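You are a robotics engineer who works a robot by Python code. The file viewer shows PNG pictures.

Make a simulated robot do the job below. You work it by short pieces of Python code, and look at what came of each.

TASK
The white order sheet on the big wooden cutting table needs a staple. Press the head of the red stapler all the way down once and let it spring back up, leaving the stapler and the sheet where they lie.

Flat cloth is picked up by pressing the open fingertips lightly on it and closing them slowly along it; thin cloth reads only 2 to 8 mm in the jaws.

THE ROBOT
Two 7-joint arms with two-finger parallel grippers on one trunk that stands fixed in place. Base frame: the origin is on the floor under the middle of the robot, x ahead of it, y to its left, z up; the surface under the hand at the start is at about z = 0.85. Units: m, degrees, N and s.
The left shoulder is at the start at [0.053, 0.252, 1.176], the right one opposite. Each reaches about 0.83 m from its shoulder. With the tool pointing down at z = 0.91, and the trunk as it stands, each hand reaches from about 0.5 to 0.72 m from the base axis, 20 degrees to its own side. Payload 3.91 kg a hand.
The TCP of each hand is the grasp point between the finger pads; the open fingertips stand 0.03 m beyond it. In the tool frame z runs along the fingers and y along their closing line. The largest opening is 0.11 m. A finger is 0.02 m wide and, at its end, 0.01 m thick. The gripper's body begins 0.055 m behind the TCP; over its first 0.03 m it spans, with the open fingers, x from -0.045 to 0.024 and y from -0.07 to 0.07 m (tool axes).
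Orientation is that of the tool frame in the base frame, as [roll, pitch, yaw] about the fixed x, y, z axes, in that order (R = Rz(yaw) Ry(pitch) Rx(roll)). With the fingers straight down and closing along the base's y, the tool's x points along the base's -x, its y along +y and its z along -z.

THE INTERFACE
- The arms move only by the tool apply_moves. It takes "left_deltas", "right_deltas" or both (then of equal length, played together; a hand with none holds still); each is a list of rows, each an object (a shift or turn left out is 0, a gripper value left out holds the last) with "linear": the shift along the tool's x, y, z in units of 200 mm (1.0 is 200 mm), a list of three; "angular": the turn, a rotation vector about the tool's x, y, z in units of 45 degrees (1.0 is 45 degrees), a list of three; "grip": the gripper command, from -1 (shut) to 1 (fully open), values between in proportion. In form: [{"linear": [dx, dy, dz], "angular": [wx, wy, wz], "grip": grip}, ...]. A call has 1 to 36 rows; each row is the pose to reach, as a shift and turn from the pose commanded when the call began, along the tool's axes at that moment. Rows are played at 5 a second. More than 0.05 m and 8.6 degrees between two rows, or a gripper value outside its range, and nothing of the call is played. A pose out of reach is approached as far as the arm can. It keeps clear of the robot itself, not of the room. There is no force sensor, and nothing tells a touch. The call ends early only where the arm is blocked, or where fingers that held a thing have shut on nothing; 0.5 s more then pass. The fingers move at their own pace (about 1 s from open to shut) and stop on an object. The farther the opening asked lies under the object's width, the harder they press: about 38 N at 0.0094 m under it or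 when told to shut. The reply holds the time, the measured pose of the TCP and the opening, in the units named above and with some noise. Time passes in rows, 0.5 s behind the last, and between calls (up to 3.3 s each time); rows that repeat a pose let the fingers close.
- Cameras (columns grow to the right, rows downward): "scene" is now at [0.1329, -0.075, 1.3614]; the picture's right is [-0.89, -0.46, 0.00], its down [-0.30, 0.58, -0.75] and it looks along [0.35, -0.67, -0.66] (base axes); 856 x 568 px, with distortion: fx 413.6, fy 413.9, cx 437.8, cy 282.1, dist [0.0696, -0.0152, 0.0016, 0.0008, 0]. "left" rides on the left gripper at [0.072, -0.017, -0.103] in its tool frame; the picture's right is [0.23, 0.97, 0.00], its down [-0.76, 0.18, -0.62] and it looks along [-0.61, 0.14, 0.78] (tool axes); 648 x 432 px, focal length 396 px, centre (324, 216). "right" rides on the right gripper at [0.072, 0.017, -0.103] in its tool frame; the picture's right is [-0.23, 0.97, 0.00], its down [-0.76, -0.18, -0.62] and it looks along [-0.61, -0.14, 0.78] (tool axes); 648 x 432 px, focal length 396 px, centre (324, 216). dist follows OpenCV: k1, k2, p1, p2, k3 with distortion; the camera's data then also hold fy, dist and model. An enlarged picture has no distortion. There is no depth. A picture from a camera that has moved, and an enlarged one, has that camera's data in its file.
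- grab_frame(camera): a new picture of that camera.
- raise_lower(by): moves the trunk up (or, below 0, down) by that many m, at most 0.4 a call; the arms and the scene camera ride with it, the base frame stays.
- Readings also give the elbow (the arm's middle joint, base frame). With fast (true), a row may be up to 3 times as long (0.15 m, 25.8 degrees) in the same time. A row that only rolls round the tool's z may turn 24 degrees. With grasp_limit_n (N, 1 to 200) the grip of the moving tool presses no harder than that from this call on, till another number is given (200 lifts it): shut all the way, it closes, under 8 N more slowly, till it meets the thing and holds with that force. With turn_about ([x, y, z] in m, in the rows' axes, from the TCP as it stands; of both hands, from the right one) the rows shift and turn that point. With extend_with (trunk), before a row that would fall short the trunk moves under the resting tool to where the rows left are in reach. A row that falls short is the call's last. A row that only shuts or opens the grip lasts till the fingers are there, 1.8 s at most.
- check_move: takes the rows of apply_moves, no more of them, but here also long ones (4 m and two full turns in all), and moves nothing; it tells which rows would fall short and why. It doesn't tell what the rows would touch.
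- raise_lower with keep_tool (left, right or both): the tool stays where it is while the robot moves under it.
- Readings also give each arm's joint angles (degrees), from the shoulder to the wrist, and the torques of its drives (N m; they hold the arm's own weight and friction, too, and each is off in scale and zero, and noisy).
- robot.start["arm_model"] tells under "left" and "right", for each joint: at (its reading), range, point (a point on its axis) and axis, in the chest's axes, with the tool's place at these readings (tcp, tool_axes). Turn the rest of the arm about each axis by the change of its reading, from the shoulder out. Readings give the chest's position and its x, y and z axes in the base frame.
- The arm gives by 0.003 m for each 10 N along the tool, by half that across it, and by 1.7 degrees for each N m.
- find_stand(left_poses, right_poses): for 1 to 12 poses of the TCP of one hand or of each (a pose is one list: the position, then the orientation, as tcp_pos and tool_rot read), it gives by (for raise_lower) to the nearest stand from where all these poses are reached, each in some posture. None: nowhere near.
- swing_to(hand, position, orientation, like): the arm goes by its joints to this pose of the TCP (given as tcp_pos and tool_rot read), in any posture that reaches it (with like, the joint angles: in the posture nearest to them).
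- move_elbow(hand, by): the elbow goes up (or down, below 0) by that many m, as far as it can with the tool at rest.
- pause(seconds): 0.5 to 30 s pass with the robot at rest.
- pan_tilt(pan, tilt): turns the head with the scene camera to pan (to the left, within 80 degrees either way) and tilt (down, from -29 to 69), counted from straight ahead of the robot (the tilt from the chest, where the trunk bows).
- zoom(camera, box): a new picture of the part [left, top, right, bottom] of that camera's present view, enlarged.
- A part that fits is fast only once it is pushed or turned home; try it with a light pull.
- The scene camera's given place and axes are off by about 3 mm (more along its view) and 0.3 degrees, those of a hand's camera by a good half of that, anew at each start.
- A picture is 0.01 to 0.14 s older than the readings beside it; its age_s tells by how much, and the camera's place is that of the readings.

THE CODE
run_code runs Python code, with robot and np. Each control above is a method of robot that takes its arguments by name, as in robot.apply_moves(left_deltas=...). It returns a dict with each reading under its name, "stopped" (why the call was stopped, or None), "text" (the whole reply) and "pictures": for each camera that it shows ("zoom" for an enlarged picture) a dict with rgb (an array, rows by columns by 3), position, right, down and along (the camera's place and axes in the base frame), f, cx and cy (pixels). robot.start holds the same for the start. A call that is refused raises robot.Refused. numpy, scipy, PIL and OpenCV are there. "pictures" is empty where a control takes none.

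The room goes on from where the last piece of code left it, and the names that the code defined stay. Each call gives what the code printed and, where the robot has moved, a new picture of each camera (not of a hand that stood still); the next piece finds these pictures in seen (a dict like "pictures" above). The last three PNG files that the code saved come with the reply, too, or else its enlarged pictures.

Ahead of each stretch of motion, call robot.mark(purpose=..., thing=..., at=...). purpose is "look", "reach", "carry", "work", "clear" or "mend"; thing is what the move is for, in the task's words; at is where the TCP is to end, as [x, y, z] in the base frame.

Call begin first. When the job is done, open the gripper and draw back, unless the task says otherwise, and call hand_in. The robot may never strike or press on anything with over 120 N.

Request:
begin()

```text
The code runs in /workdir/runs/start0.
time_s: 0.0
left_tcp_pos: [0.4242, -0.077, 1.1355]
left_tool_rot: [179.9, 0.1, 180.0]
left_opening: 0.1101
left_joint angles: [134.0, 0.3, -89.5, 83.1, -68.8, 93.1, -96.5]
left_joint torques: [18.32, 3.08, 7.21, -2.26, -0.17, 0.13, 0.15]
left_elbow: [0.3626, 0.2269, 1.2975]
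right_tcp_pos: [0.3122, -0.3748, 1.0893]
right_tool_rot: [179.9, 0.1, 180.0]
right_opening: 0.1102
right_joint angles: [26.8, 104.2, 11.0, 134.4, 110.6, -90.6, 45.4]
right_joint torques: [7.28, 12.31, 9.32, -3.68, 0.05, 0.01, 0.06]
right_elbow: [0.0751, -0.5719, 1.2627]
trunk travel left (down, up): [-0.436, 0.078]
chest position: [0.0331, -0.0005, 1.184]
chest axes: [[0.9229, -0.0002, -0.3851], [0.0002, 1.0, 0.0], [0.3851, -0.0001, 0.9229]]
head pan, tilt: [-62.8, 41.0]
at 0 s; pictures: scene, right, left
```

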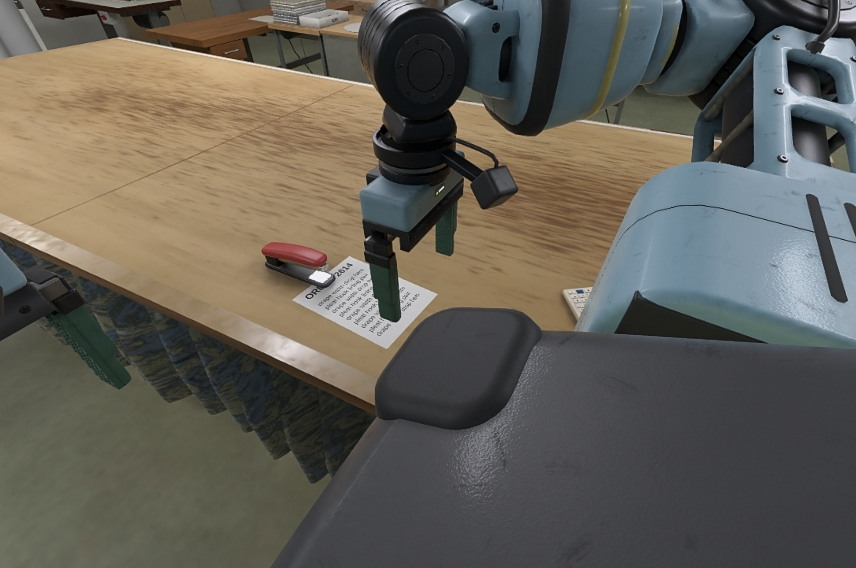

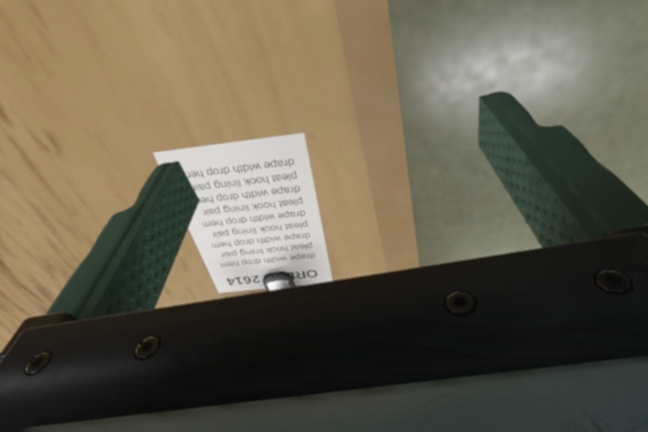

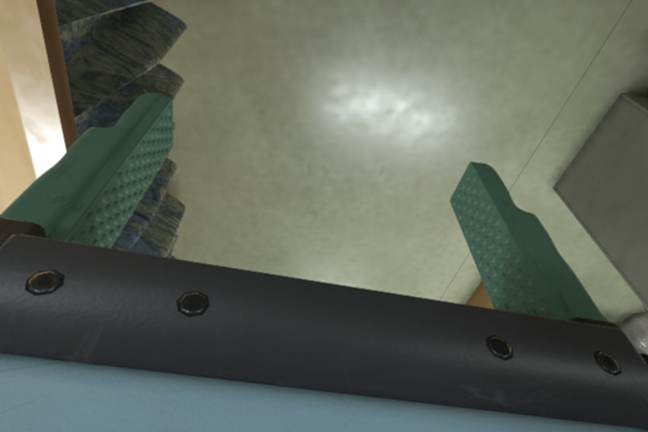

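```python
print(robot.start['text'])
print(robot.start.keys())
for k,v in robot.start['pictures'].items():
    print(k,{a:b for a,b in v.items() if a!='rgb'})
print(robot.start['arm_model'])
z1=robot.zoom(camera='scene',box=[245,215,365,305])
print({a:b for a,b in z1['pictures']['zoom'].items() if a!='rgb'}, z1['pictures']['zoom']['rgb'].shape)
z2=robot.zoom(camera='scene',box=[230,200,470,360])
z3=robot.zoom(camera='right',box=[210,220,350,314])
```

```text
time_s: 0.0
left_tcp_pos: [0.4242, -0.077, 1.1355]
left_tool_rot: [179.9, 0.1, 180.0]
left_opening: 0.1101
left_joint angles: [134.0, 0.3, -89.5, 83.1, -68.8, 93.1, -96.5]
left_joint torques: [18.32, 3.08, 7.21, -2.26, -0.17, 0.13, 0.15]
left_elbow: [0.3626, 0.2269, 1.2975]
right_tcp_pos: [0.3122, -0.3748, 1.0893]
right_tool_rot: [179.9, 0.1, 180.0]
right_opening: 0.1102
right_joint angles: [26.8, 104.2, 11.0, 134.4, 110.6, -90.6, 45.4]
right_joint torques: [7.28, 12.31, 9.32, -3.68, 0.05, 0.01, 0.06]
right_elbow: [0.0751, -0.5719, 1.2627]
trunk travel left (down, up): [-0.436, 0.078]
chest position: [0.0331, -0.0005, 1.184]
chest axes: [[0.9229, -0.0002, -0.3851], [0.0002, 1.0, 0.0], [0.3851, -0.0001, 0.9229]]
head pan, tilt: [-62.8, 41.0]
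dict_keys(['stopped', 'text', 'time_s', 'left_tcp_pos', 'left_tool_rot', 'left_opening', 'left_joint angles', 'left_joint torques', 'left_elbow', 'right_tcp_pos', 'right_tool_rot', 'right_opening', 'right_joint angles', 'right_joint torques', 'right_elbow', 'trunk travel left (down, up)', 'chest position', 'chest axes', 'head pan, tilt', 'pictures', 'arm_model'])
scene {'position': array([ 0.1329, -0.075 ,  1.3614]), 'right': array([-0.8892, -0.4576,  0.    ]), 'down': array([-0.3001,  0.5832, -0.7549]), 'along': array([ 0.3454, -0.6712, -0.6558]), 'f': 413.6, 'cx': 437.8, 'cy': 282.1, 'fy': 413.9, 'dist': array([ 0.0696, -0.0152,  0.0016,  0.0008,  0.    ]), 'model': 'radial', 'age_s': 0.042}
right {'position': array([ 0.2377, -0.357 ,  1.1918]), 'right': array([2.288e-01, 9.734e-01, 4.000e-04]), 'down': array([ 0.7611, -0.1792,  0.6233]), 'along': array([ 0.6069, -0.1423, -0.782 ]), 'f': 395.7, 'cx': 324.0, 'cy': 216.0, 'age_s': 0.034}
left {'position': array([ 0.3532, -0.0944,  1.2408]), 'right': array([-2.270e-01,  9.739e-01, -4.000e-04]), 'down': array([0.762 , 0.1779, 0.6227]), 'along': array([ 0.6065,  0.141 , -0.7825]), 'f': 395.7, 'cx': 324.0, 'cy': 216.0, 'age_s': 0.015}
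{'left': {'at': [134.03, 0.28, -89.46, 83.13, -68.82, 93.11, -96.46], 'range': [[-66.0, 170.0], [-23.0, 147.0], [-147.0, 147.0], [2.0, 144.0], [-164.0, 164.0], [-115.0, 115.0], [-172.0, 172.0]], 'point': [[0.02, 0.182, 0.0], [0.02, 0.252, 0.0], [0.0918, 0.2525, 0.0694], [0.2592, 0.2236, 0.2316], [0.2888, 0.1298, 0.2614], [0.3061, -0.0774, 0.2809], [0.3273, -0.0774, 0.2302]], 'axis': [[0.0, -1.0, 0.0], [-0.695, 0.0, 0.719], [-0.719, -0.0049, -0.695], [0.695, -0.0095, -0.719], [-0.083, 0.9922, -0.0933], [0.9171, 0.1127, 0.3824], [-0.3849, 0.0, 0.923]], 'slides': [False, False, False, False, False, False, False], 'tcp': [0.3792, -0.0774, 0.1056], 'tool_axes': [[-0.923, -0.0001, -0.3849], [-0.0001, 1.0, 0.0], [0.3849, 0.0, -0.923]]}, 'right': {'at': [26.81, 104.21, 10.95, 134.44, 110.63, -90.58, 45.42], 'range': [[-66.0, 170.0], [-23.0, 147.0], [-147.0, 147.0], [2.0, 144.0], [-164.0, 164.0], [-115.0, 115.0], [-172.0, 172.0]], 'point': [[0.02, -0.182, 0.0], [0.02, -0.252, 0.0], [0.009, -0.3488, 0.0219], [0.007, -0.5732, 0.0911], [0.0845, -0.523, 0.1361], [0.219, -0.3743, 0.1946], [0.2403, -0.3743, 0.1439]], 'axis': [[0.0, -1.0, 0.0], [-0.8925, 0.0, -0.451], [-0.1107, -0.9694, 0.2191], [-0.5988, 0.241, 0.7638], [0.6438, 0.7121, 0.2801], [0.6568, -0.7021, 0.2751], [0.386, -0.0004, -0.9225]], 'slides': [False, False, False, False, False, False, False], 'tcp': [0.2924, -0.3743, 0.0193], 'tool_axes': [[-0.9225, 0.0003, -0.386], [0.0005, 1.0, -0.0003], [0.386, -0.0004, -0.9225]]}}
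{'position': array([ 0.1329, -0.075 ,  1.3614]), 'right': array([-0.8892, -0.4576,  0.    ]), 'down': array([-0.3001,  0.5832, -0.7549]), 'along': array([ 0.3454, -0.6712, -0.6558]), 'f': 2622.0, 'cx': 1261.3, 'cy': 423.8, 'age_s': 0.042} (569, 856, 3)
at 0 s; pictures: 002_zoom.png, 003_zoom.png, 004_zoom.png
```

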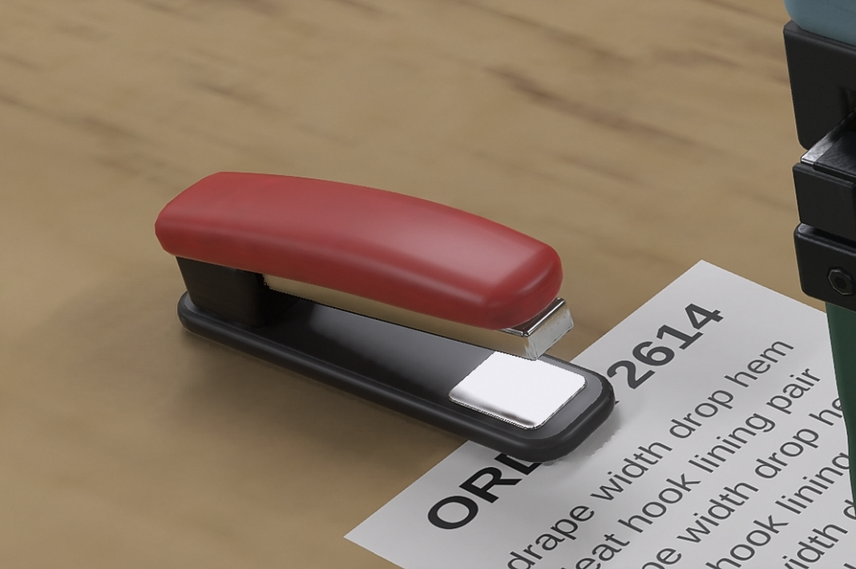

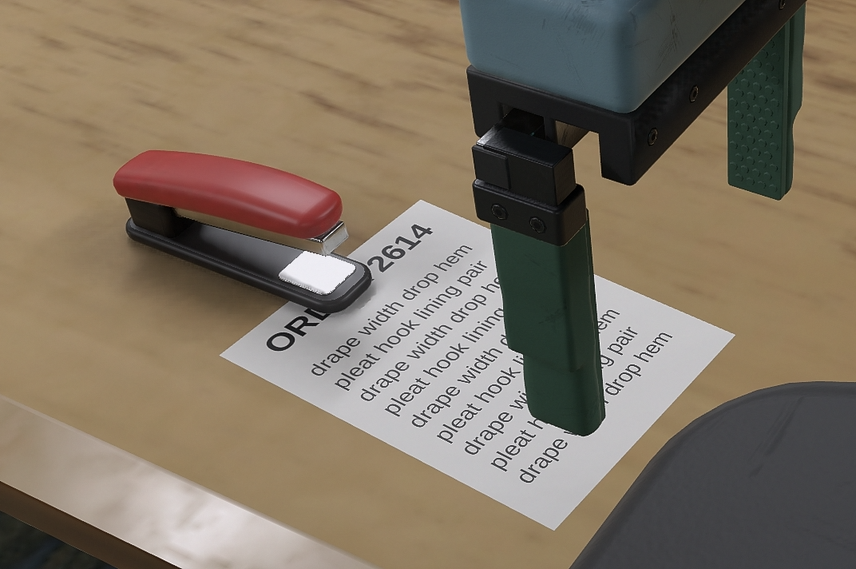

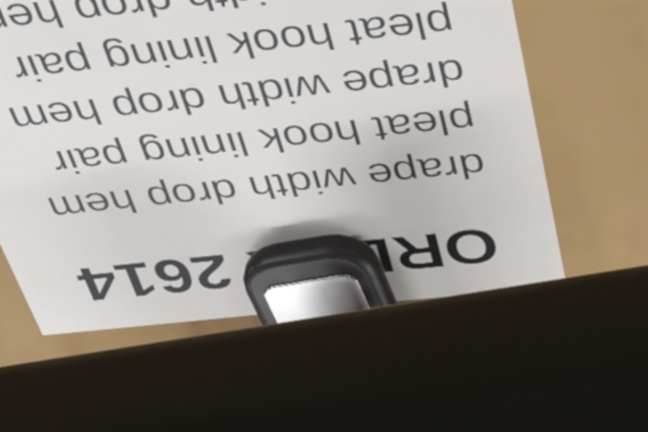

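```python
def ray(p,u,v):
    fy=p.get('fy',p['f'])
    x=(u-p['cx'])/p['f']; y=(v-p['cy'])/fy
    if 'dist' in p:
        import cv2
        K=np.array([[p['f'],0,p['cx']],[0,fy,p['cy']],[0,0,1]])
        x,y=cv2.undistortPoints(np.array([[[u,v]]],float),K,np.array(p['dist'],float))[0,0]
    d=x*np.array(p['right'])+y*np.array(p['down'])+np.array(p['along'])
    return np.array(p['position'],float),d/np.linalg.norm(d)
def onz(p,u,v,z):
    o,d=ray(p,u,v); return o+d*(z-o[2])/d[2]
def tri(*obs):
    A=np.zeros((3,3));b=np.zeros(3);rs=[ray(*o) for o in obs]
    for o,d in rs:
        M=np.eye(3)-np.outer(d,d);A+=M;b+=M@o
    X=np.linalg.solve(A,b)
    return X,[round(float(np.linalg.norm(np.cross(X-o,d))),4) for o,d in rs]
def proj(p,X):
    r=np.array(X)-p['position'];z=r@p['along']
    return np.array([p['cx']+p['f']*(r@p['right'])/z,p['cy']+p.get('fy',p['f'])*(r@p['down'])/z])
np.set_printoptions(precision=4,suppress=True)
Z1,Z2,Z3=[z['pictures']['zoom'] for z in (z1,z2,z3)]
R0=robot.start['pictures']['right']
print(tri((Z2,421,200),(Z3,43,334)))
print(tri((Z2,555,529),(R0,304,133)))
print(tri((Z2,735,335),(R0,153,152)))
print('anvil',tri((Z1,586,377),(Z3,266,288)),tri((Z1,533,427),(Z3,355,276)))
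for uv in [(421,200),(220,355),(555,529),(735,335)]: print(onz(Z2,*uv,0.85))
for n,uv,z in [('base rear near bottom',(186,330),.85),('base front near bottom',(545,463),.85),('base front far',(613,410),.85)]: print(n,onz(Z1,*uv,z))
```

```text
(array([ 0.5882, -0.577 ,  0.8591]), [0.0011, 0.0011])
(array([ 0.3969, -0.4134,  0.8571]), [0.0005, 0.0005])
(array([ 0.3809, -0.5559,  0.8629]), [0.0002, 0.0002])
anvil (array([ 0.5769, -0.5075,  0.8671]), [0.0017, 0.0017]) (array([ 0.5767, -0.4828,  0.8675]), [0.0011, 0.0011])
[ 0.598  -0.5873  0.85  ]
[ 0.611  -0.4364  0.85  ]
[ 0.4001 -0.4181  0.85  ]
[ 0.3871 -0.5683  0.85  ]
base rear near bottom [ 0.7191 -0.4852  0.85  ]
base front near bottom [ 0.5805 -0.487   0.85  ]
base front far [ 0.5776 -0.5152  0.85  ]
at 0 s; pictures: none, as the robot has not moved
```

```python
zt=0.856
an=[onz(Z1,*uv,0.8675) for uv in [(586,377),(533,427),(449,397),(500,349)]]
print(np.array(an),np.mean(an,0))
e1=onz(Z1,195,333,zt);e2=onz(Z1,520,458,zt);print(e1,e2,np.degrees(np.arctan2(*(e1-e2)[[1,0]])))
c=np.mean(an,0);ax=(e1-e2)/np.linalg.norm(e1-e2);nrm=np.array([-ax[1],ax[0],0])
def onplane(p,u,v,off=0):
    o,d=ray(p,u,v);return o+d*((c+off*nrm-o)@nrm)/(d@nrm)
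for n,uv in [('mag front bottom mid',(553,341)),('mag front top mid',(545,318)),('head front top',(527,268)),('head top',(480,240)),('head mid',(380,205)),('rear top',(195,190))]:
    print(n,onplane(Z1,*uv))
from scipy.spatial.transform import Rotation as Rot
print(robot.find_stand(right_poses=[[0.595,-0.494,0.99,180,0,180],[0.595,-0.494,0.89,180,0,180]]))
def Rm(rpy): return Rot.from_euler('xyz',rpy,degrees=True)
p0=np.array(robot.start['right_tcp_pos']);Rr=Rm(robot.start['right_tool_rot'])
rows=[{'linear':list(Rr.inv().apply(np.array(t)-p0)/0.2)} for t in [(0.595,-0.494,1.0),(0.595,-0.494,0.94),(0.595,-0.494,0.89)]]
print(robot.check_move(right_deltas=rows)['text'])
```

```text
[[ 0.5787 -0.5085  0.8675]
 [ 0.5781 -0.4837  0.8675]
 [ 0.6084 -0.483   0.8675]
 [ 0.6096 -0.5072  0.8675]] [ 0.5937 -0.4956  0.8675]
[ 0.7087 -0.4806  0.856 ] [ 0.5831 -0.4806  0.856 ] 0.012387445073713381
mag front bottom mid [ 0.5751 -0.4956  0.8918]
mag front top mid [ 0.5762 -0.4956  0.8998]
head front top [ 0.5786 -0.4956  0.9166]
head top [ 0.5942 -0.4956  0.921 ]
head mid [ 0.6302 -0.4956  0.921 ]
rear top [ 0.7074 -0.4956  0.9006]
{'stopped': None, 'text': 'by: -0.1', 'by': -0.1, 'pictures': {}}
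every row is in reach
at 0 s; pictures: scene
```

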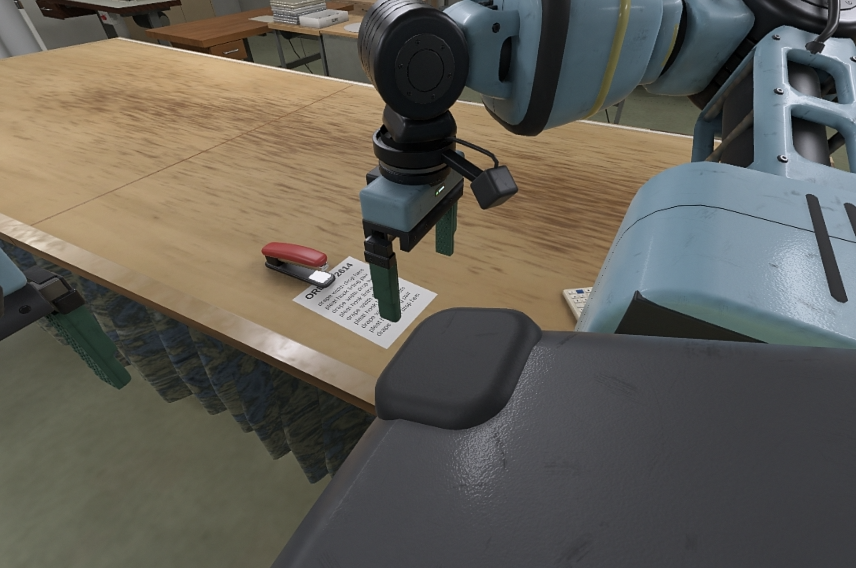

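```python
cmd_p=p0.copy(); cmd_R=Rr
Rdown=Rm([180,0,180])
def mkrows(pts,grip=None,Rt=None):
    rows=[];n=len(pts)
    rv=(cmd_R.inv()*(Rt if Rt is not None else cmd_R)).as_rotvec(degrees=True)
    for i,t in enumerate(pts):
        r={'linear':[float(a) for a in cmd_R.inv().apply(np.array(t)-cmd_p)/0.2],'angular':[float(a) for a in rv*(i+1)/n/45]}
        if grip is not None: r['grip']=grip
        rows.append(r)
    return rows
def ease(a,b,n):
    return [a+(np.array(b)-a)*(0.5-0.5*np.cos(np.pi*(i+1)/n)) for i in range(n)]
def play(pts,grip=None,Rt=None):
    global cmd_p,cmd_R
    r=robot.apply_moves(right_deltas=mkrows(pts,grip,Rt))
    cmd_p=np.array(pts[-1],float)
    if Rt is not None: cmd_R=Rt
    print('cmd',cmd_p,'stopped',r['stopped']);print('\n'.join(l for l in r['text'].split('\n') if not l.startswith('left')))
    return r
hover=np.array([0.594,-0.4956,0.985])
print(robot.check_move(right_deltas=mkrows(ease(cmd_p,hover,12)+[[0.594,-0.4956,z] for z in (0.95,0.92,0.9,0.88)],-1,Rdown))['text'])
robot.mark(purpose='reach',thing='head of the red stapler',at=[float(a) for a in hover])
r1=play(ease(cmd_p,hover,12),-1,Rdown)
z4=robot.zoom(camera='scene',box=[245,205,365,295])
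z5=robot.zoom(camera='right',box=[200,20,440,180])
```

```text
every row is in reach
cmd [ 0.594  -0.4956  0.985 ] stopped None
time_s: 2.8
right_tcp_pos: [0.5942, -0.496, 0.9841]
right_tool_rot: [-180.0, -0.1, 179.9]
right_opening: 0.0
right_joint angles: [-44.1, 137.4, 36.0, 55.6, 126.9, -71.5, -1.5]
right_joint torques: [22.57, 5.05, 7.02, -5.98, -0.04, 0.1, 0.12]
right_elbow: [0.2991, -0.464, 1.2536]
right joints allow a turn about the tool's z of: [180.0, -170.0]
trunk travel left (down, up): [-0.436, 0.078]
chest position: [0.033, -0.0005, 1.184]
chest axes: [[0.9229, 0.0, -0.3851], [0.0, 1.0, 0.0], [0.3851, 0.0, 0.9229]]
head pan, tilt: [-62.8, 41.0]
at 3 s; pictures: scene, right, 010_zoom.png, 011_zoom.png
```

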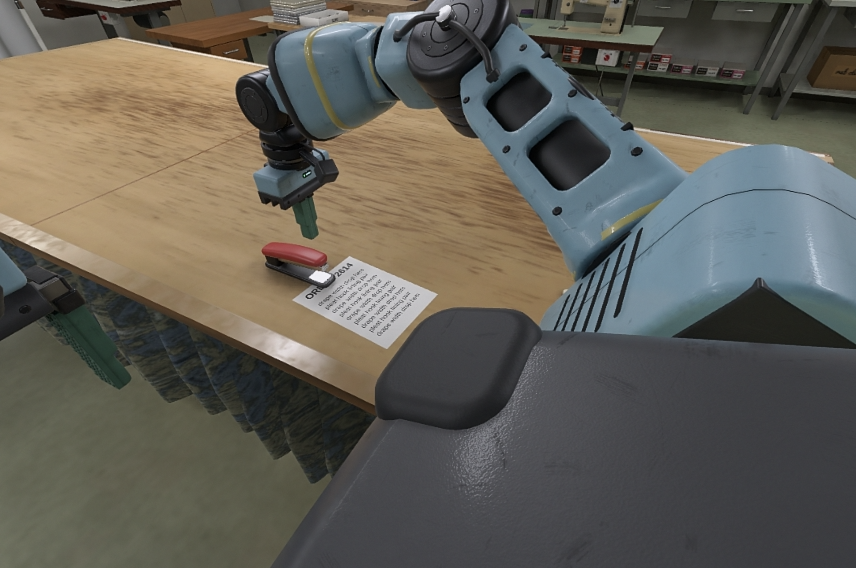

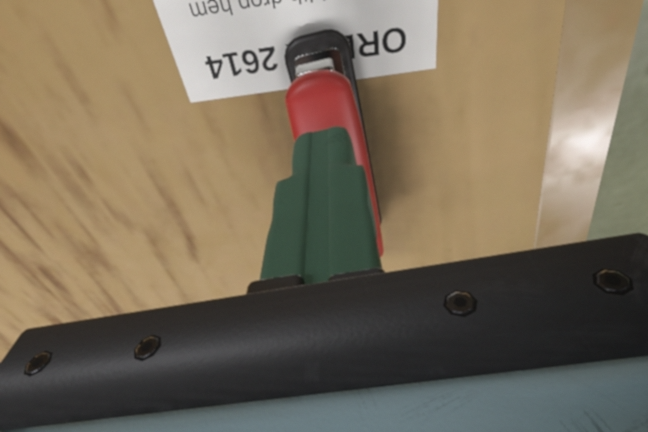

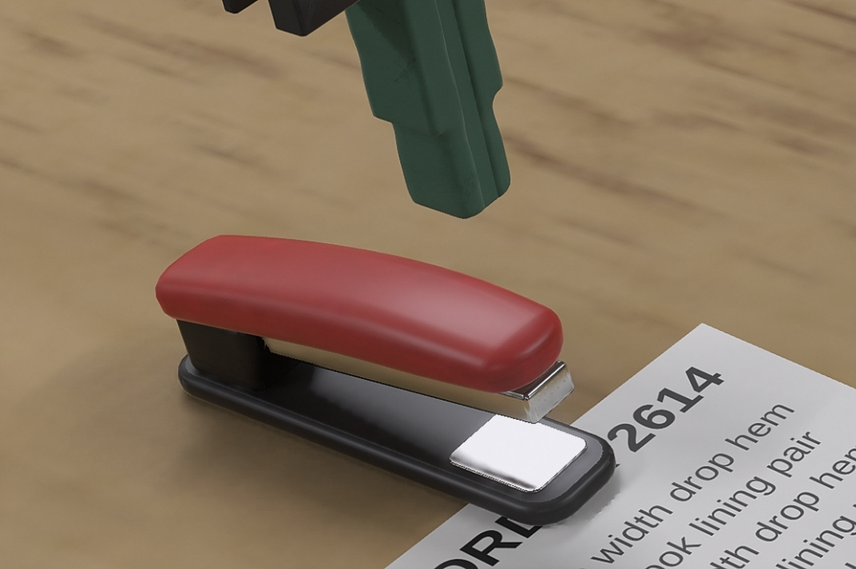

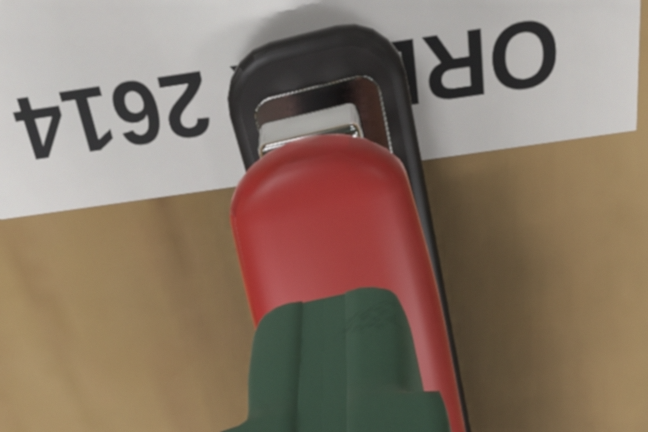

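```python
Z4,Z5=z4['pictures']['zoom'],z5['pictures']['zoom'];R1=seen['right']
print('sheet',tri((Z2,220,355),(Z5,637,130)),tri((Z2,421,200),(R1,191,102)))
print('sheet hand-hand',tri((Z3,43,334),(R1,191,102)))
print('mag top',tri((Z4,565,363),(Z5,260,148)),tri((Z4,527,398),(Z5,357,124)))
print('mag bot',tri((Z4,575,390),(Z5,260,125)),tri((Z4,533,423),(Z5,353,102)))
print('anvil',tri((Z4,587,442),(Z5,258,102)),tri((Z4,533,492),(Z5,374,77)))
for z in (0.905,0.91,0.915):
    print(z,onz(Z5,232,215,z),onz(Z5,408,180,z),onz(Z5,320,135,z),onz(Z5,254,325,z),onz(Z5,440,300,z))
print('tip proj scene',[proj(Z4,np.array(r1['right_tcp_pos'])+[dx,dy,-0.03]) for dx,dy in [(-.01,.01),(.01,.01),(-.01,-.01)]])
print('tip proj hand',[proj(Z5,np.array(r1['right_tcp_pos'])+[dx,dy,-0.03]) for dx,dy in [(-.01,.01),(-.01,-.01)]])
def fk(q,rd):
    m=robot.start['arm_model']['right'];T=np.eye(4);P=[];A=[]
    for a0,a,p,x in zip(m['at'],q,m['point'],m['axis']):
        p=np.array(p);x=np.array(x)/np.linalg.norm(x)
        P.append(T[:3,:3]@p+T[:3,3]);A.append(T[:3,:3]@x)
        Rj=Rot.from_rotvec(x*np.radians(a-a0)).as_matrix();M=np.eye(4);M[:3,:3]=Rj;M[:3,3]=p-Rj@p;T=T@M
    t=T[:3,:3]@m['tcp']+T[:3,3];C=np.array(rd['chest axes']).T
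    J=np.array([C@np.cross(a,t-p) for a,p in zip(A,P)])
    return C@t+rd['chest position'],J
print(fk(r1['right_joint angles'],r1))
```

```text
sheet (array([ 0.6097, -0.4343,  0.8527]), [0.0011, 0.0011]) (array([ 0.5963, -0.5833,  0.8528]), [0.0015, 0.0015])
sheet hand-hand (array([ 0.5991, -0.5843,  0.8472]), [0.0003, 0.0003])
mag top (array([ 0.5818, -0.5085,  0.8953]), [0.0009, 0.0009]) (array([ 0.5813, -0.4907,  0.8954]), [0.0012, 0.0012])
mag bot (array([ 0.5807, -0.5089,  0.8854]), [0.001, 0.001]) (array([ 0.5806, -0.4908,  0.8865]), [0.0006, 0.0006])
anvil (array([ 0.5828, -0.5112,  0.8633]), [0.001, 0.001]) (array([ 0.5837, -0.4871,  0.862 ]), [0.001, 0.001])
0.905 [ 0.5897 -0.5145  0.905 ] [ 0.5906 -0.483   0.905 ] [ 0.5797 -0.496   0.905 ] [ 0.6114 -0.5166  0.905 ] [ 0.6143 -0.4814  0.905 ]
0.91 [ 0.5879 -0.5136  0.91  ] [ 0.5887 -0.4829  0.91  ] [ 0.5781 -0.4956  0.91  ] [ 0.609  -0.5156  0.91  ] [ 0.6118 -0.4813  0.91  ]
0.915 [ 0.586  -0.5126  0.915 ] [ 0.5869 -0.4828  0.915 ] [ 0.5765 -0.4951  0.915 ] [ 0.6065 -0.5146  0.915 ] [ 0.6093 -0.4813  0.915 ]
tip proj scene [array([461.817 , 233.3741]), array([403.5972, 213.5557]), array([510.5714, 195.2307])]
tip proj hand [array([395.12  , 272.8768]), array([251.8711, 303.6719])]
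(array([ 0.5927, -0.4971,  0.9843]), array([[ 0.192 ,  0.    ,  0.5412],
       [ 0.2248,  0.4215,  0.0966],
       [ 0.201 ,  0.2871,  0.2009],
       [-0.137 ,  0.297 , -0.1848],
       [ 0.0047,  0.1802, -0.0005],
       [ 0.19  , -0.0049, -0.0004],
       [ 0.0001,  0.    , -0.    ]]))
at 3 s; pictures: none, as the robot has not moved
```

```python
px,py=0.598,-0.4983
pts=[[0.5955,-0.4967,0.978],[0.5975,-0.498,0.966]]+[[px,py,z] for z in (0.956,0.949,0.943,0.937,0.931,0.926,0.922,0.919)]
robot.mark(purpose='work',thing='head of the red stapler',at=[px,py,0.919])
r2=play(pts,-1)
def force(r):
    t,J=fk(r['right_joint angles'],r)
    d=np.array(r['right_joint torques'])-np.array(r1['right_joint torques'])
    print('fk',t,'give',np.array(r['right_tcp_pos'])-cmd_p,'F',np.linalg.lstsq(J,d,rcond=None)[0])
force(r2)
z6=robot.zoom(camera='scene',box=[245,205,365,295])
z7=robot.zoom(camera='right',box=[200,20,440,180])
```

```text
cmd [ 0.598  -0.4983  0.919 ] stopped None
time_s: 5.1
right_tcp_pos: [0.5972, -0.4987, 0.9221]
right_tool_rot: [-179.9, 0.0, 179.9]
right_opening: 0.0
right_joint angles: [-52.5, 138.4, 37.5, 52.1, 127.5, -66.1, -3.0]
right_joint torques: [19.07, 3.18, 6.02, -5.53, -0.06, 1.13, 0.06]
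right_elbow: [0.3114, -0.4575, 1.2219]
right joints allow a turn about the tool's z of: [180.0, -170.0]
trunk travel left (down, up): [-0.436, 0.078]
chest position: [0.0341, 0.0003, 1.1841]
chest axes: [[0.9233, -0.0002, -0.3841], [0.0, 1.0, -0.0004], [0.3841, 0.0004, 0.9233]]
head pan, tilt: [-62.8, 41.0]
fk [ 0.5975 -0.4987  0.9232] give [-0.0008 -0.0004  0.0031] F [ 2.7362 -2.7873 -7.667 ]
at 5 s; pictures: scene, right, 014_zoom.png, 015_zoom.png
```

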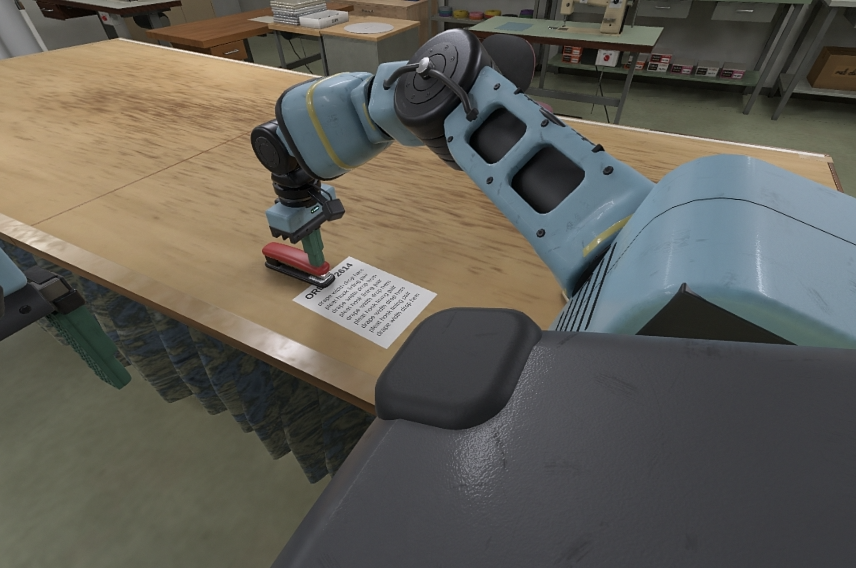

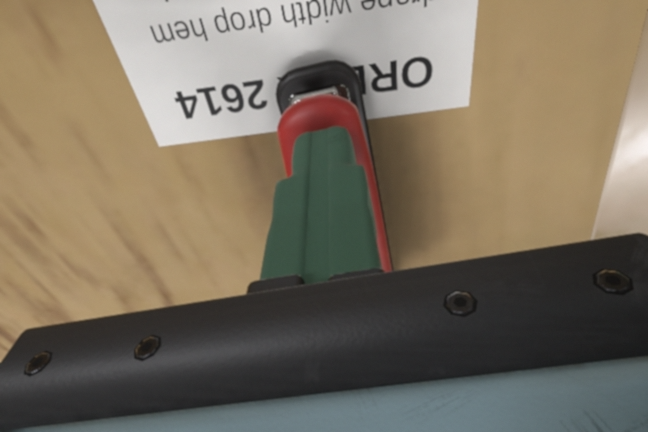

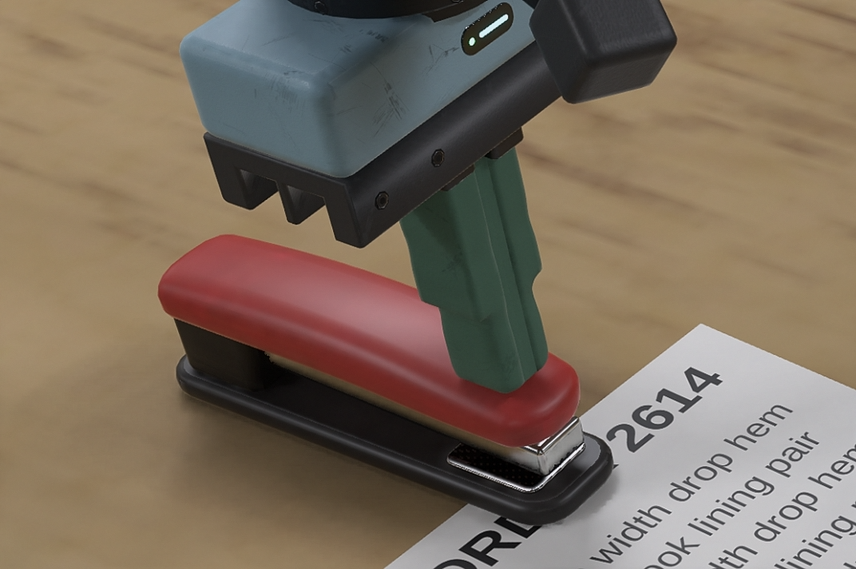

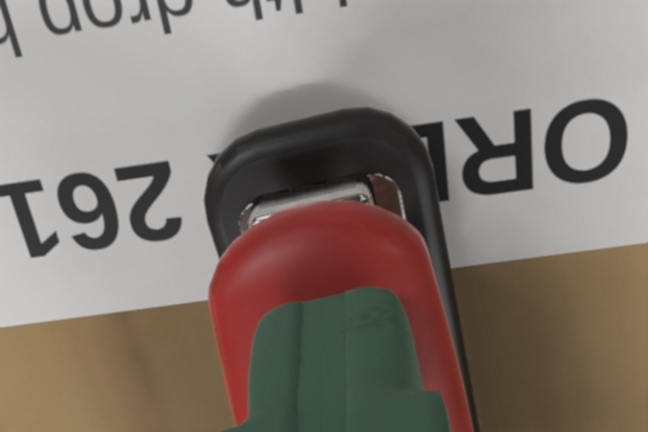

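```python
robot.mark(purpose='work',thing='head of the red stapler',at=[px,py,0.906])
r3=play([[px,py,z] for z in (0.916,0.9125,0.909,0.906)],-1)
force(r3)
z8=robot.zoom(camera='scene',box=[245,205,365,295])
z9=robot.zoom(camera='scene',box=[295,255,345,292])
```

```text
cmd [ 0.598  -0.4983  0.906 ] stopped None
time_s: 6.0
right_tcp_pos: [0.5979, -0.4985, 0.9231]
right_tool_rot: [-179.6, 1.0, 179.9]
right_opening: 0.0
right_joint angles: [-52.9, 138.4, 37.7, 52.1, 127.2, -65.1, -2.8]
right_joint torques: [3.87, 3.57, 0.69, 1.86, 0.38, 1.09, 0.09]
right_elbow: [0.3135, -0.459, 1.2186]
right joints allow a turn about the tool's z of: [180.0, -170.0]
trunk travel left (down, up): [-0.436, 0.078]
chest position: [0.0316, 0.0026, 1.1841]
chest axes: [[0.9242, -0.0006, -0.382], [0.0, 1.0, -0.0016], [0.382, 0.0014, 0.9242]]
head pan, tilt: [-62.8, 41.0]
fk [ 0.5979 -0.4967  0.9219] give [-0.0001 -0.0002  0.0171] F [  0.9129   1.6921 -35.4399]
at 6 s; pictures: scene, 018_zoom.png, 019_zoom.png
```

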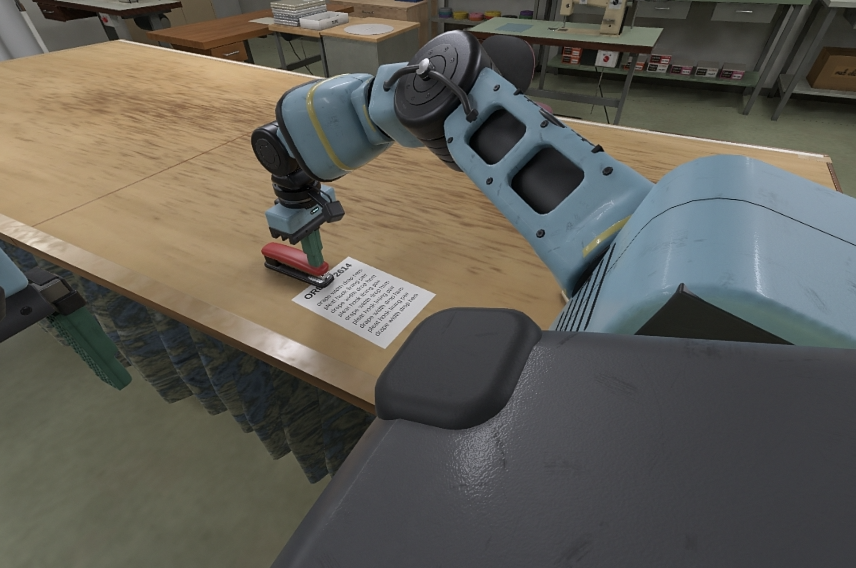

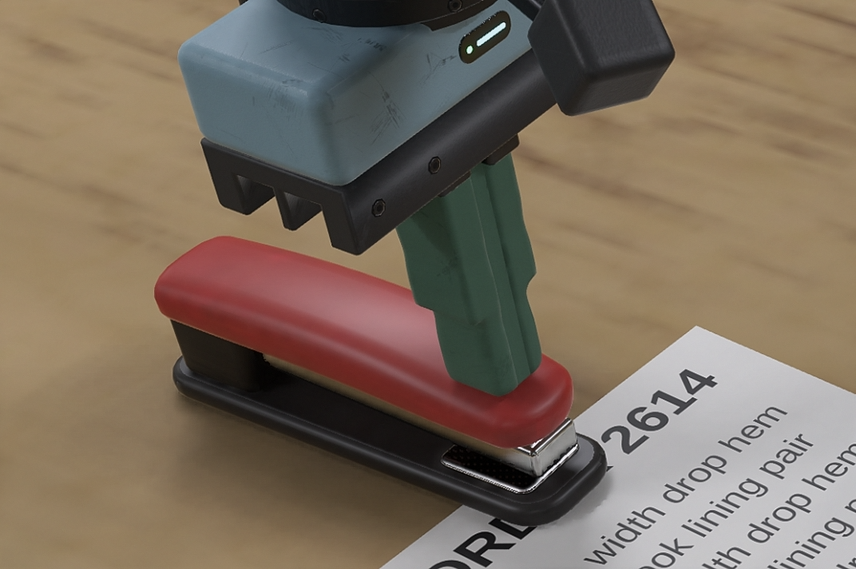

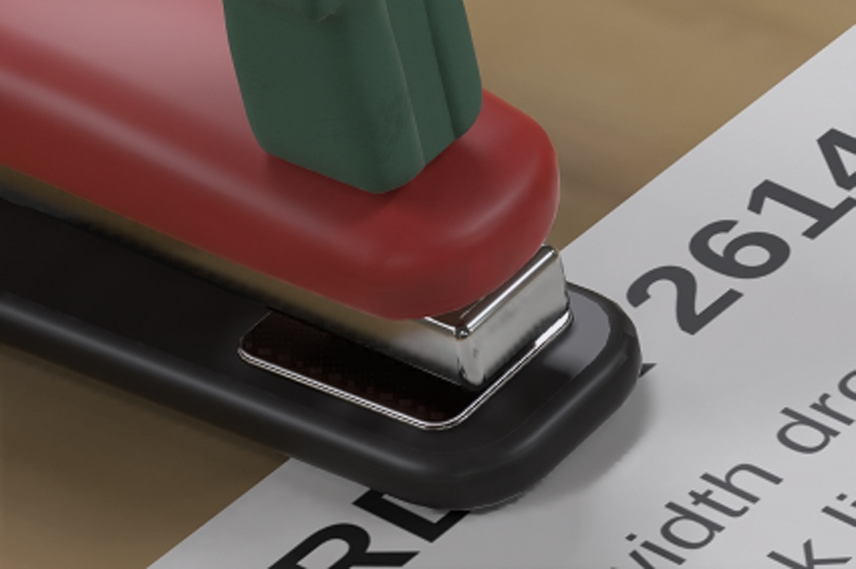

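```python
Z6,Z8,Z9=[z['pictures']['zoom'] for z in (z6,z8,z9)]
def ony(p,u,v,y):
    o,d=ray(p,u,v);return o+d*(y-o[1])/d[1]
print('now mag bottom',ony(Z9,472,387,-0.4908),'mag top',ony(Z9,462,333,-0.4908),'anvil',ony(Z9,447,426,-0.4871))
print('rest mag bottom',ony(Z4,533,423,-0.4908),'mag top',ony(Z4,527,398,-0.4908),'anvil',ony(Z4,533,490,-0.4871))
print('mag lower edge now',ony(Z9,280,311,-0.4900),ony(Z9,455,381,-0.4900),'anvil side edge',ony(Z9,250,358,-0.4862),ony(Z9,420,424,-0.4862))
z10=robot.zoom(camera='right',box=[265,50,385,130])
from PIL import Image
ims=[Image.fromarray(Z['rgb']).crop((420,340,640,540)).resize((660,600),Image.LANCZOS) for Z in (Z4,Z6,Z8)]
W=Image.new('RGB',(1980,600))
for i,m in enumerate(ims):W.paste(m,(660*i,0))
W.save('cmp.png');Image.fromarray(z10['pictures']['zoom']['rgb']).save('hand.png')
```

```text
now mag bottom [ 0.5822 -0.4908  0.867 ] mag top [ 0.5817 -0.4908  0.8757] anvil [ 0.5839 -0.4871  0.8631]
rest mag bottom [ 0.5797 -0.4908  0.8868] mag top [ 0.5797 -0.4908  0.8959] anvil [ 0.582  -0.4871  0.8635]
mag lower edge now [ 0.6104 -0.49    0.8687] [ 0.5839 -0.49    0.8679] anvil side edge [ 0.6133 -0.4862  0.863 ] [ 0.5873 -0.4862  0.8627]
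at 6 s; pictures: cmp.png, hand.png
```

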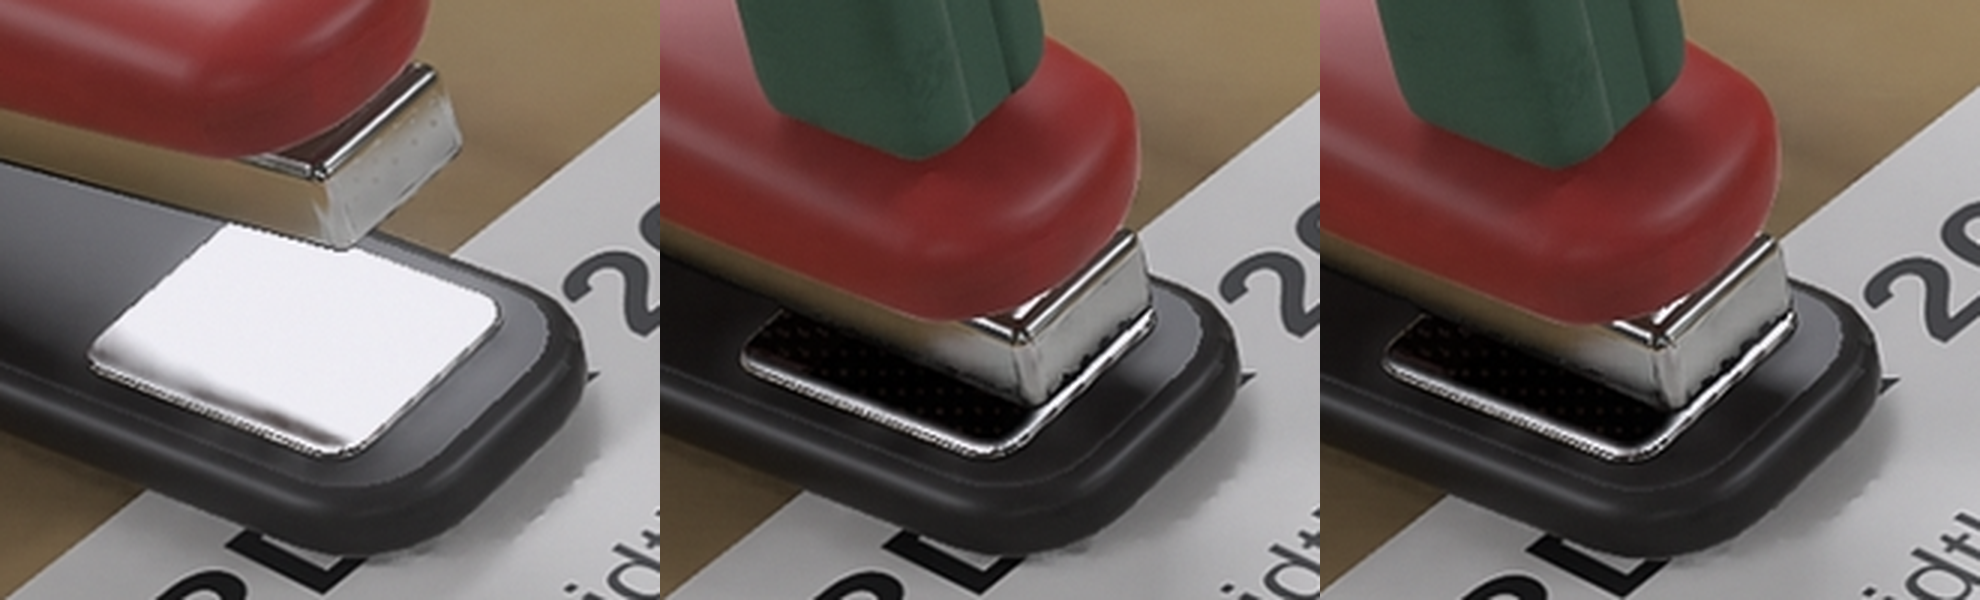

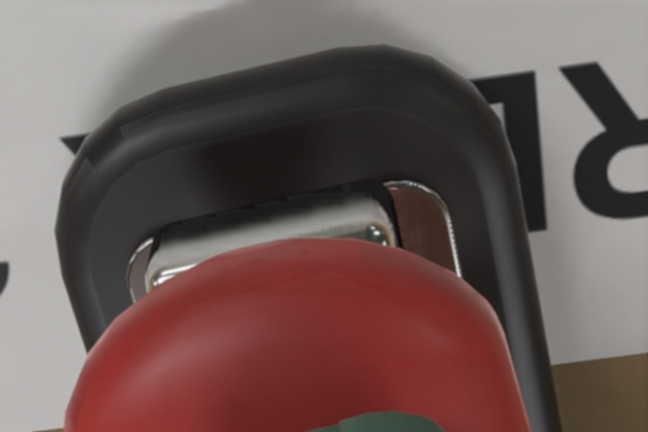

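```python
robot.mark(purpose='work',thing='head of the red stapler',at=[px,py,0.898])
r4=play([[px,py,z] for z in (0.9035,0.9005,0.898)],-1)
force(r4)
z11=robot.zoom(camera='scene',box=[245,205,365,295])
z12=robot.zoom(camera='scene',box=[295,255,345,292])
z13=robot.zoom(camera='right',box=[265,50,385,130])
```

```text
cmd [ 0.598  -0.4983  0.898 ] stopped None
time_s: 7.0
right_tcp_pos: [0.5977, -0.4984, 0.9227]
right_tool_rot: [-179.6, 1.5, 179.9]
right_opening: 0.0
right_joint angles: [-53.0, 138.2, 37.8, 52.2, 127.1, -64.4, -2.8]
right_joint torques: [-4.63, 2.84, -1.68, 4.47, 0.45, 1.68, 0.09]
right_elbow: [0.3122, -0.4613, 1.2191]
right joints allow a turn about the tool's z of: [180.0, -170.0]
trunk travel left (down, up): [-0.436, 0.078]
chest position: [0.0299, 0.003, 1.185]
chest axes: [[0.9247, -0.0009, -0.3808], [0.0, 1.0, -0.0023], [0.3808, 0.0022, 0.9247]]
head pan, tilt: [-62.8, 41.0]
fk [ 0.5977 -0.4975  0.9228] give [-0.0003 -0.0001  0.0247] F [  4.2057   1.1955 -52.2796]
at 7 s; pictures: scene, 023_zoom.png, 024_zoom.png, 025_zoom.png
```

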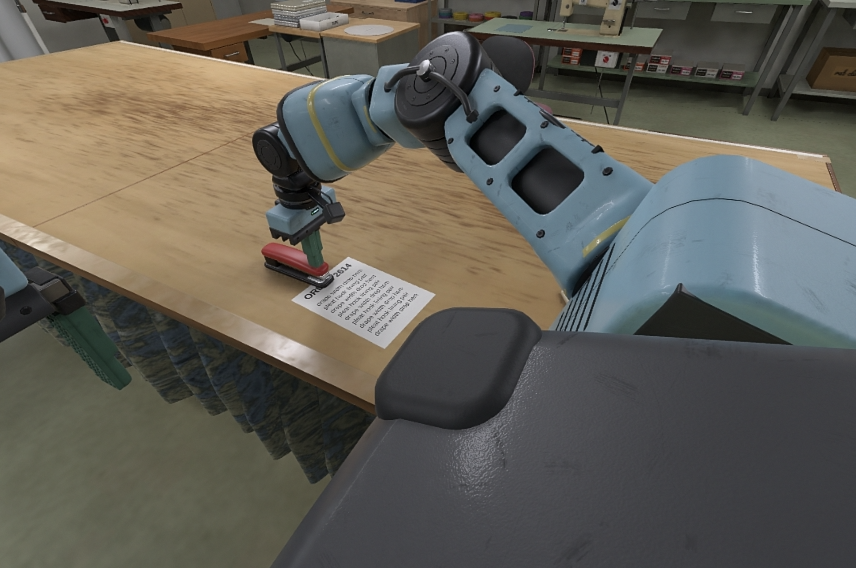

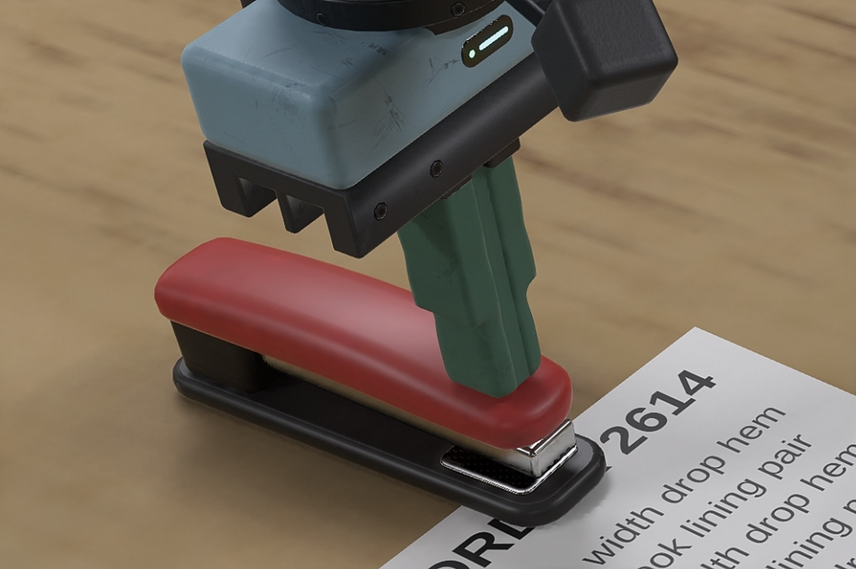

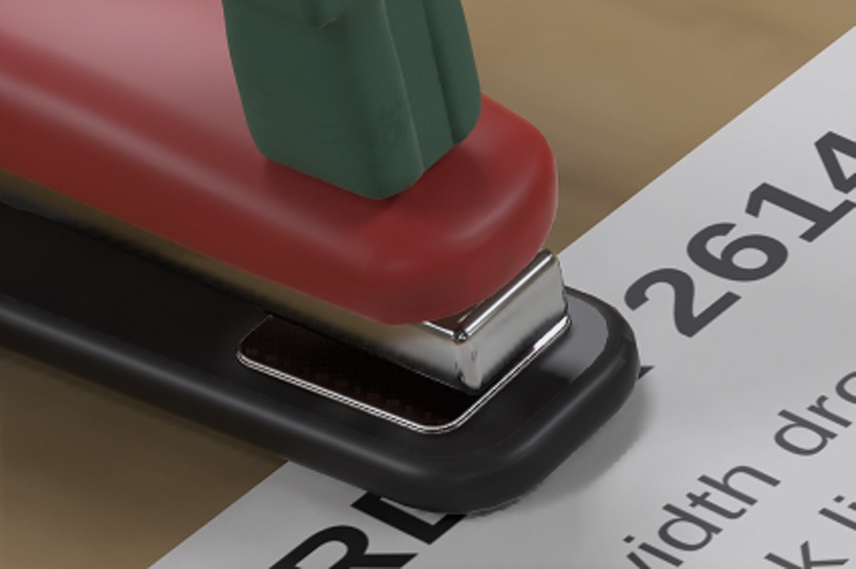

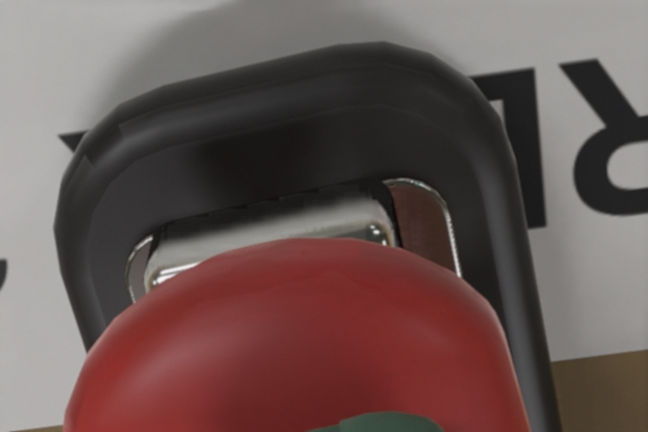

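```python
pts=[[px,py,z] for z in (0.907,0.919,0.931,0.943,0.957,0.975)]+[[0.594,-0.4965,0.998],[0.583,-0.492,1.02],[0.568,-0.485,1.038],[0.556,-0.480,1.047],[0.55,-0.478,1.05]]
rows=mkrows(pts)
for i,r in enumerate(rows): r['grip']=-1 if i<6 else 1
robot.mark(purpose='clear',thing='head of the red stapler',at=pts[-1])
r5=robot.apply_moves(right_deltas=rows);cmd_p=np.array(pts[-1]);print(r5['text'])
z14=robot.zoom(camera='scene',box=[245,215,365,305])
z15=robot.zoom(camera='scene',box=[230,200,470,360])
```

```text
time_s: 9.7
left_tcp_pos: [0.425, -0.0774, 1.1356]
left_tool_rot: [180.0, 0.0, -180.0]
left_opening: 0.1101
left_joint angles: [134.1, 0.3, -89.4, 83.1, -68.8, 93.2, -96.5]
left_joint torques: [17.9, 2.94, 7.02, -2.2, -0.22, 0.08, 0.21]
left_elbow: [0.3626, 0.2269, 1.2975]
right_tcp_pos: [0.55, -0.4772, 1.0501]
right_tool_rot: [-179.9, 0.1, -180.0]
right_opening: 0.1099
right_joint angles: [-27.3, 131.6, 31.5, 73.7, 122.8, -74.5, 7.4]
right_joint torques: [18.45, 8.72, 9.4, -6.24, 0.14, -0.12, 0.02]
right_elbow: [0.2489, -0.4903, 1.3039]
right joints allow a turn about the tool's z of: [170.0, -180.0]
trunk travel left (down, up): [-0.436, 0.078]
chest position: [0.0339, -0.001, 1.1833]
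chest axes: [[0.9226, -0.0001, -0.3859], [0.0, 1.0, -0.0001], [0.3859, 0.0, 0.9226]]
head pan, tilt: [-62.8, 41.0]
at 10 s; pictures: scene, right, left, 028_zoom.png, 029_zoom.png
```

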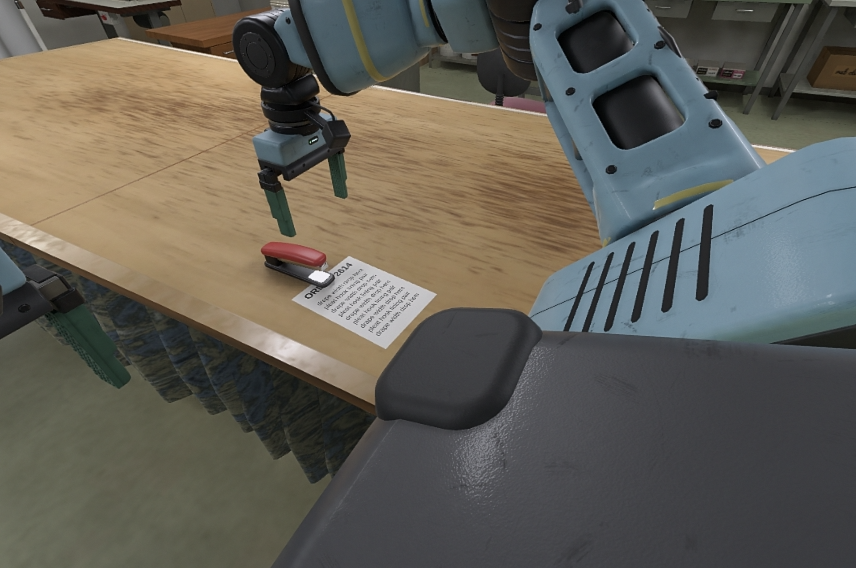

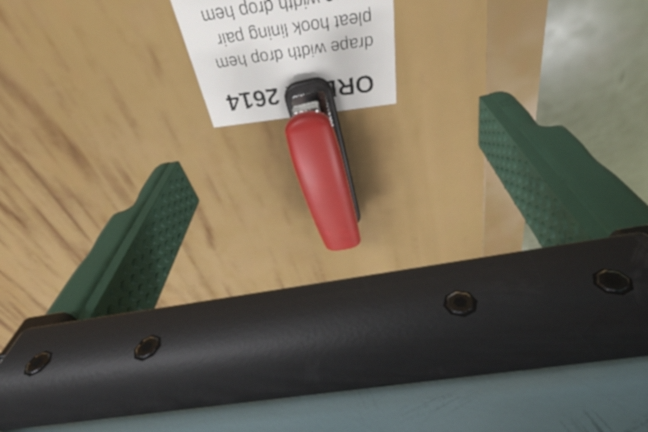

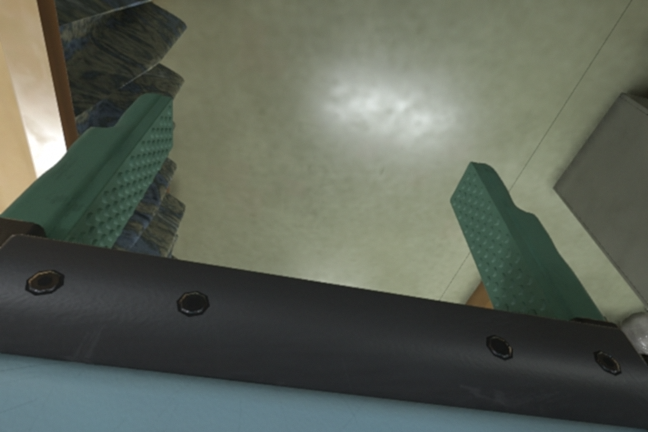

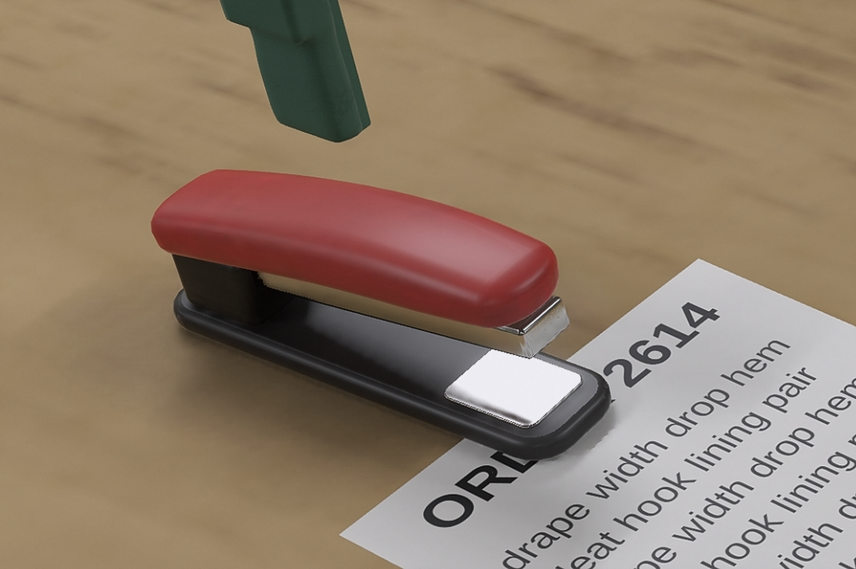

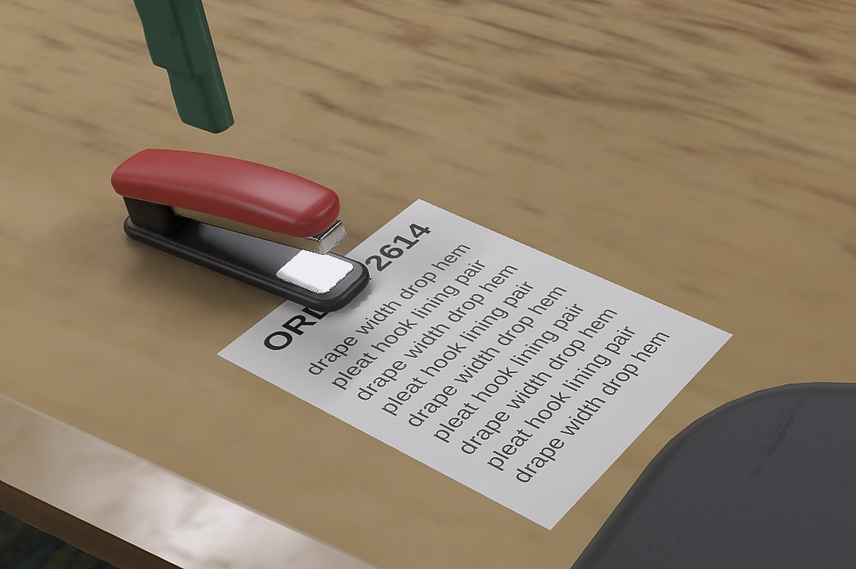

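Request:
hand_in()

```text
Handed in.
```

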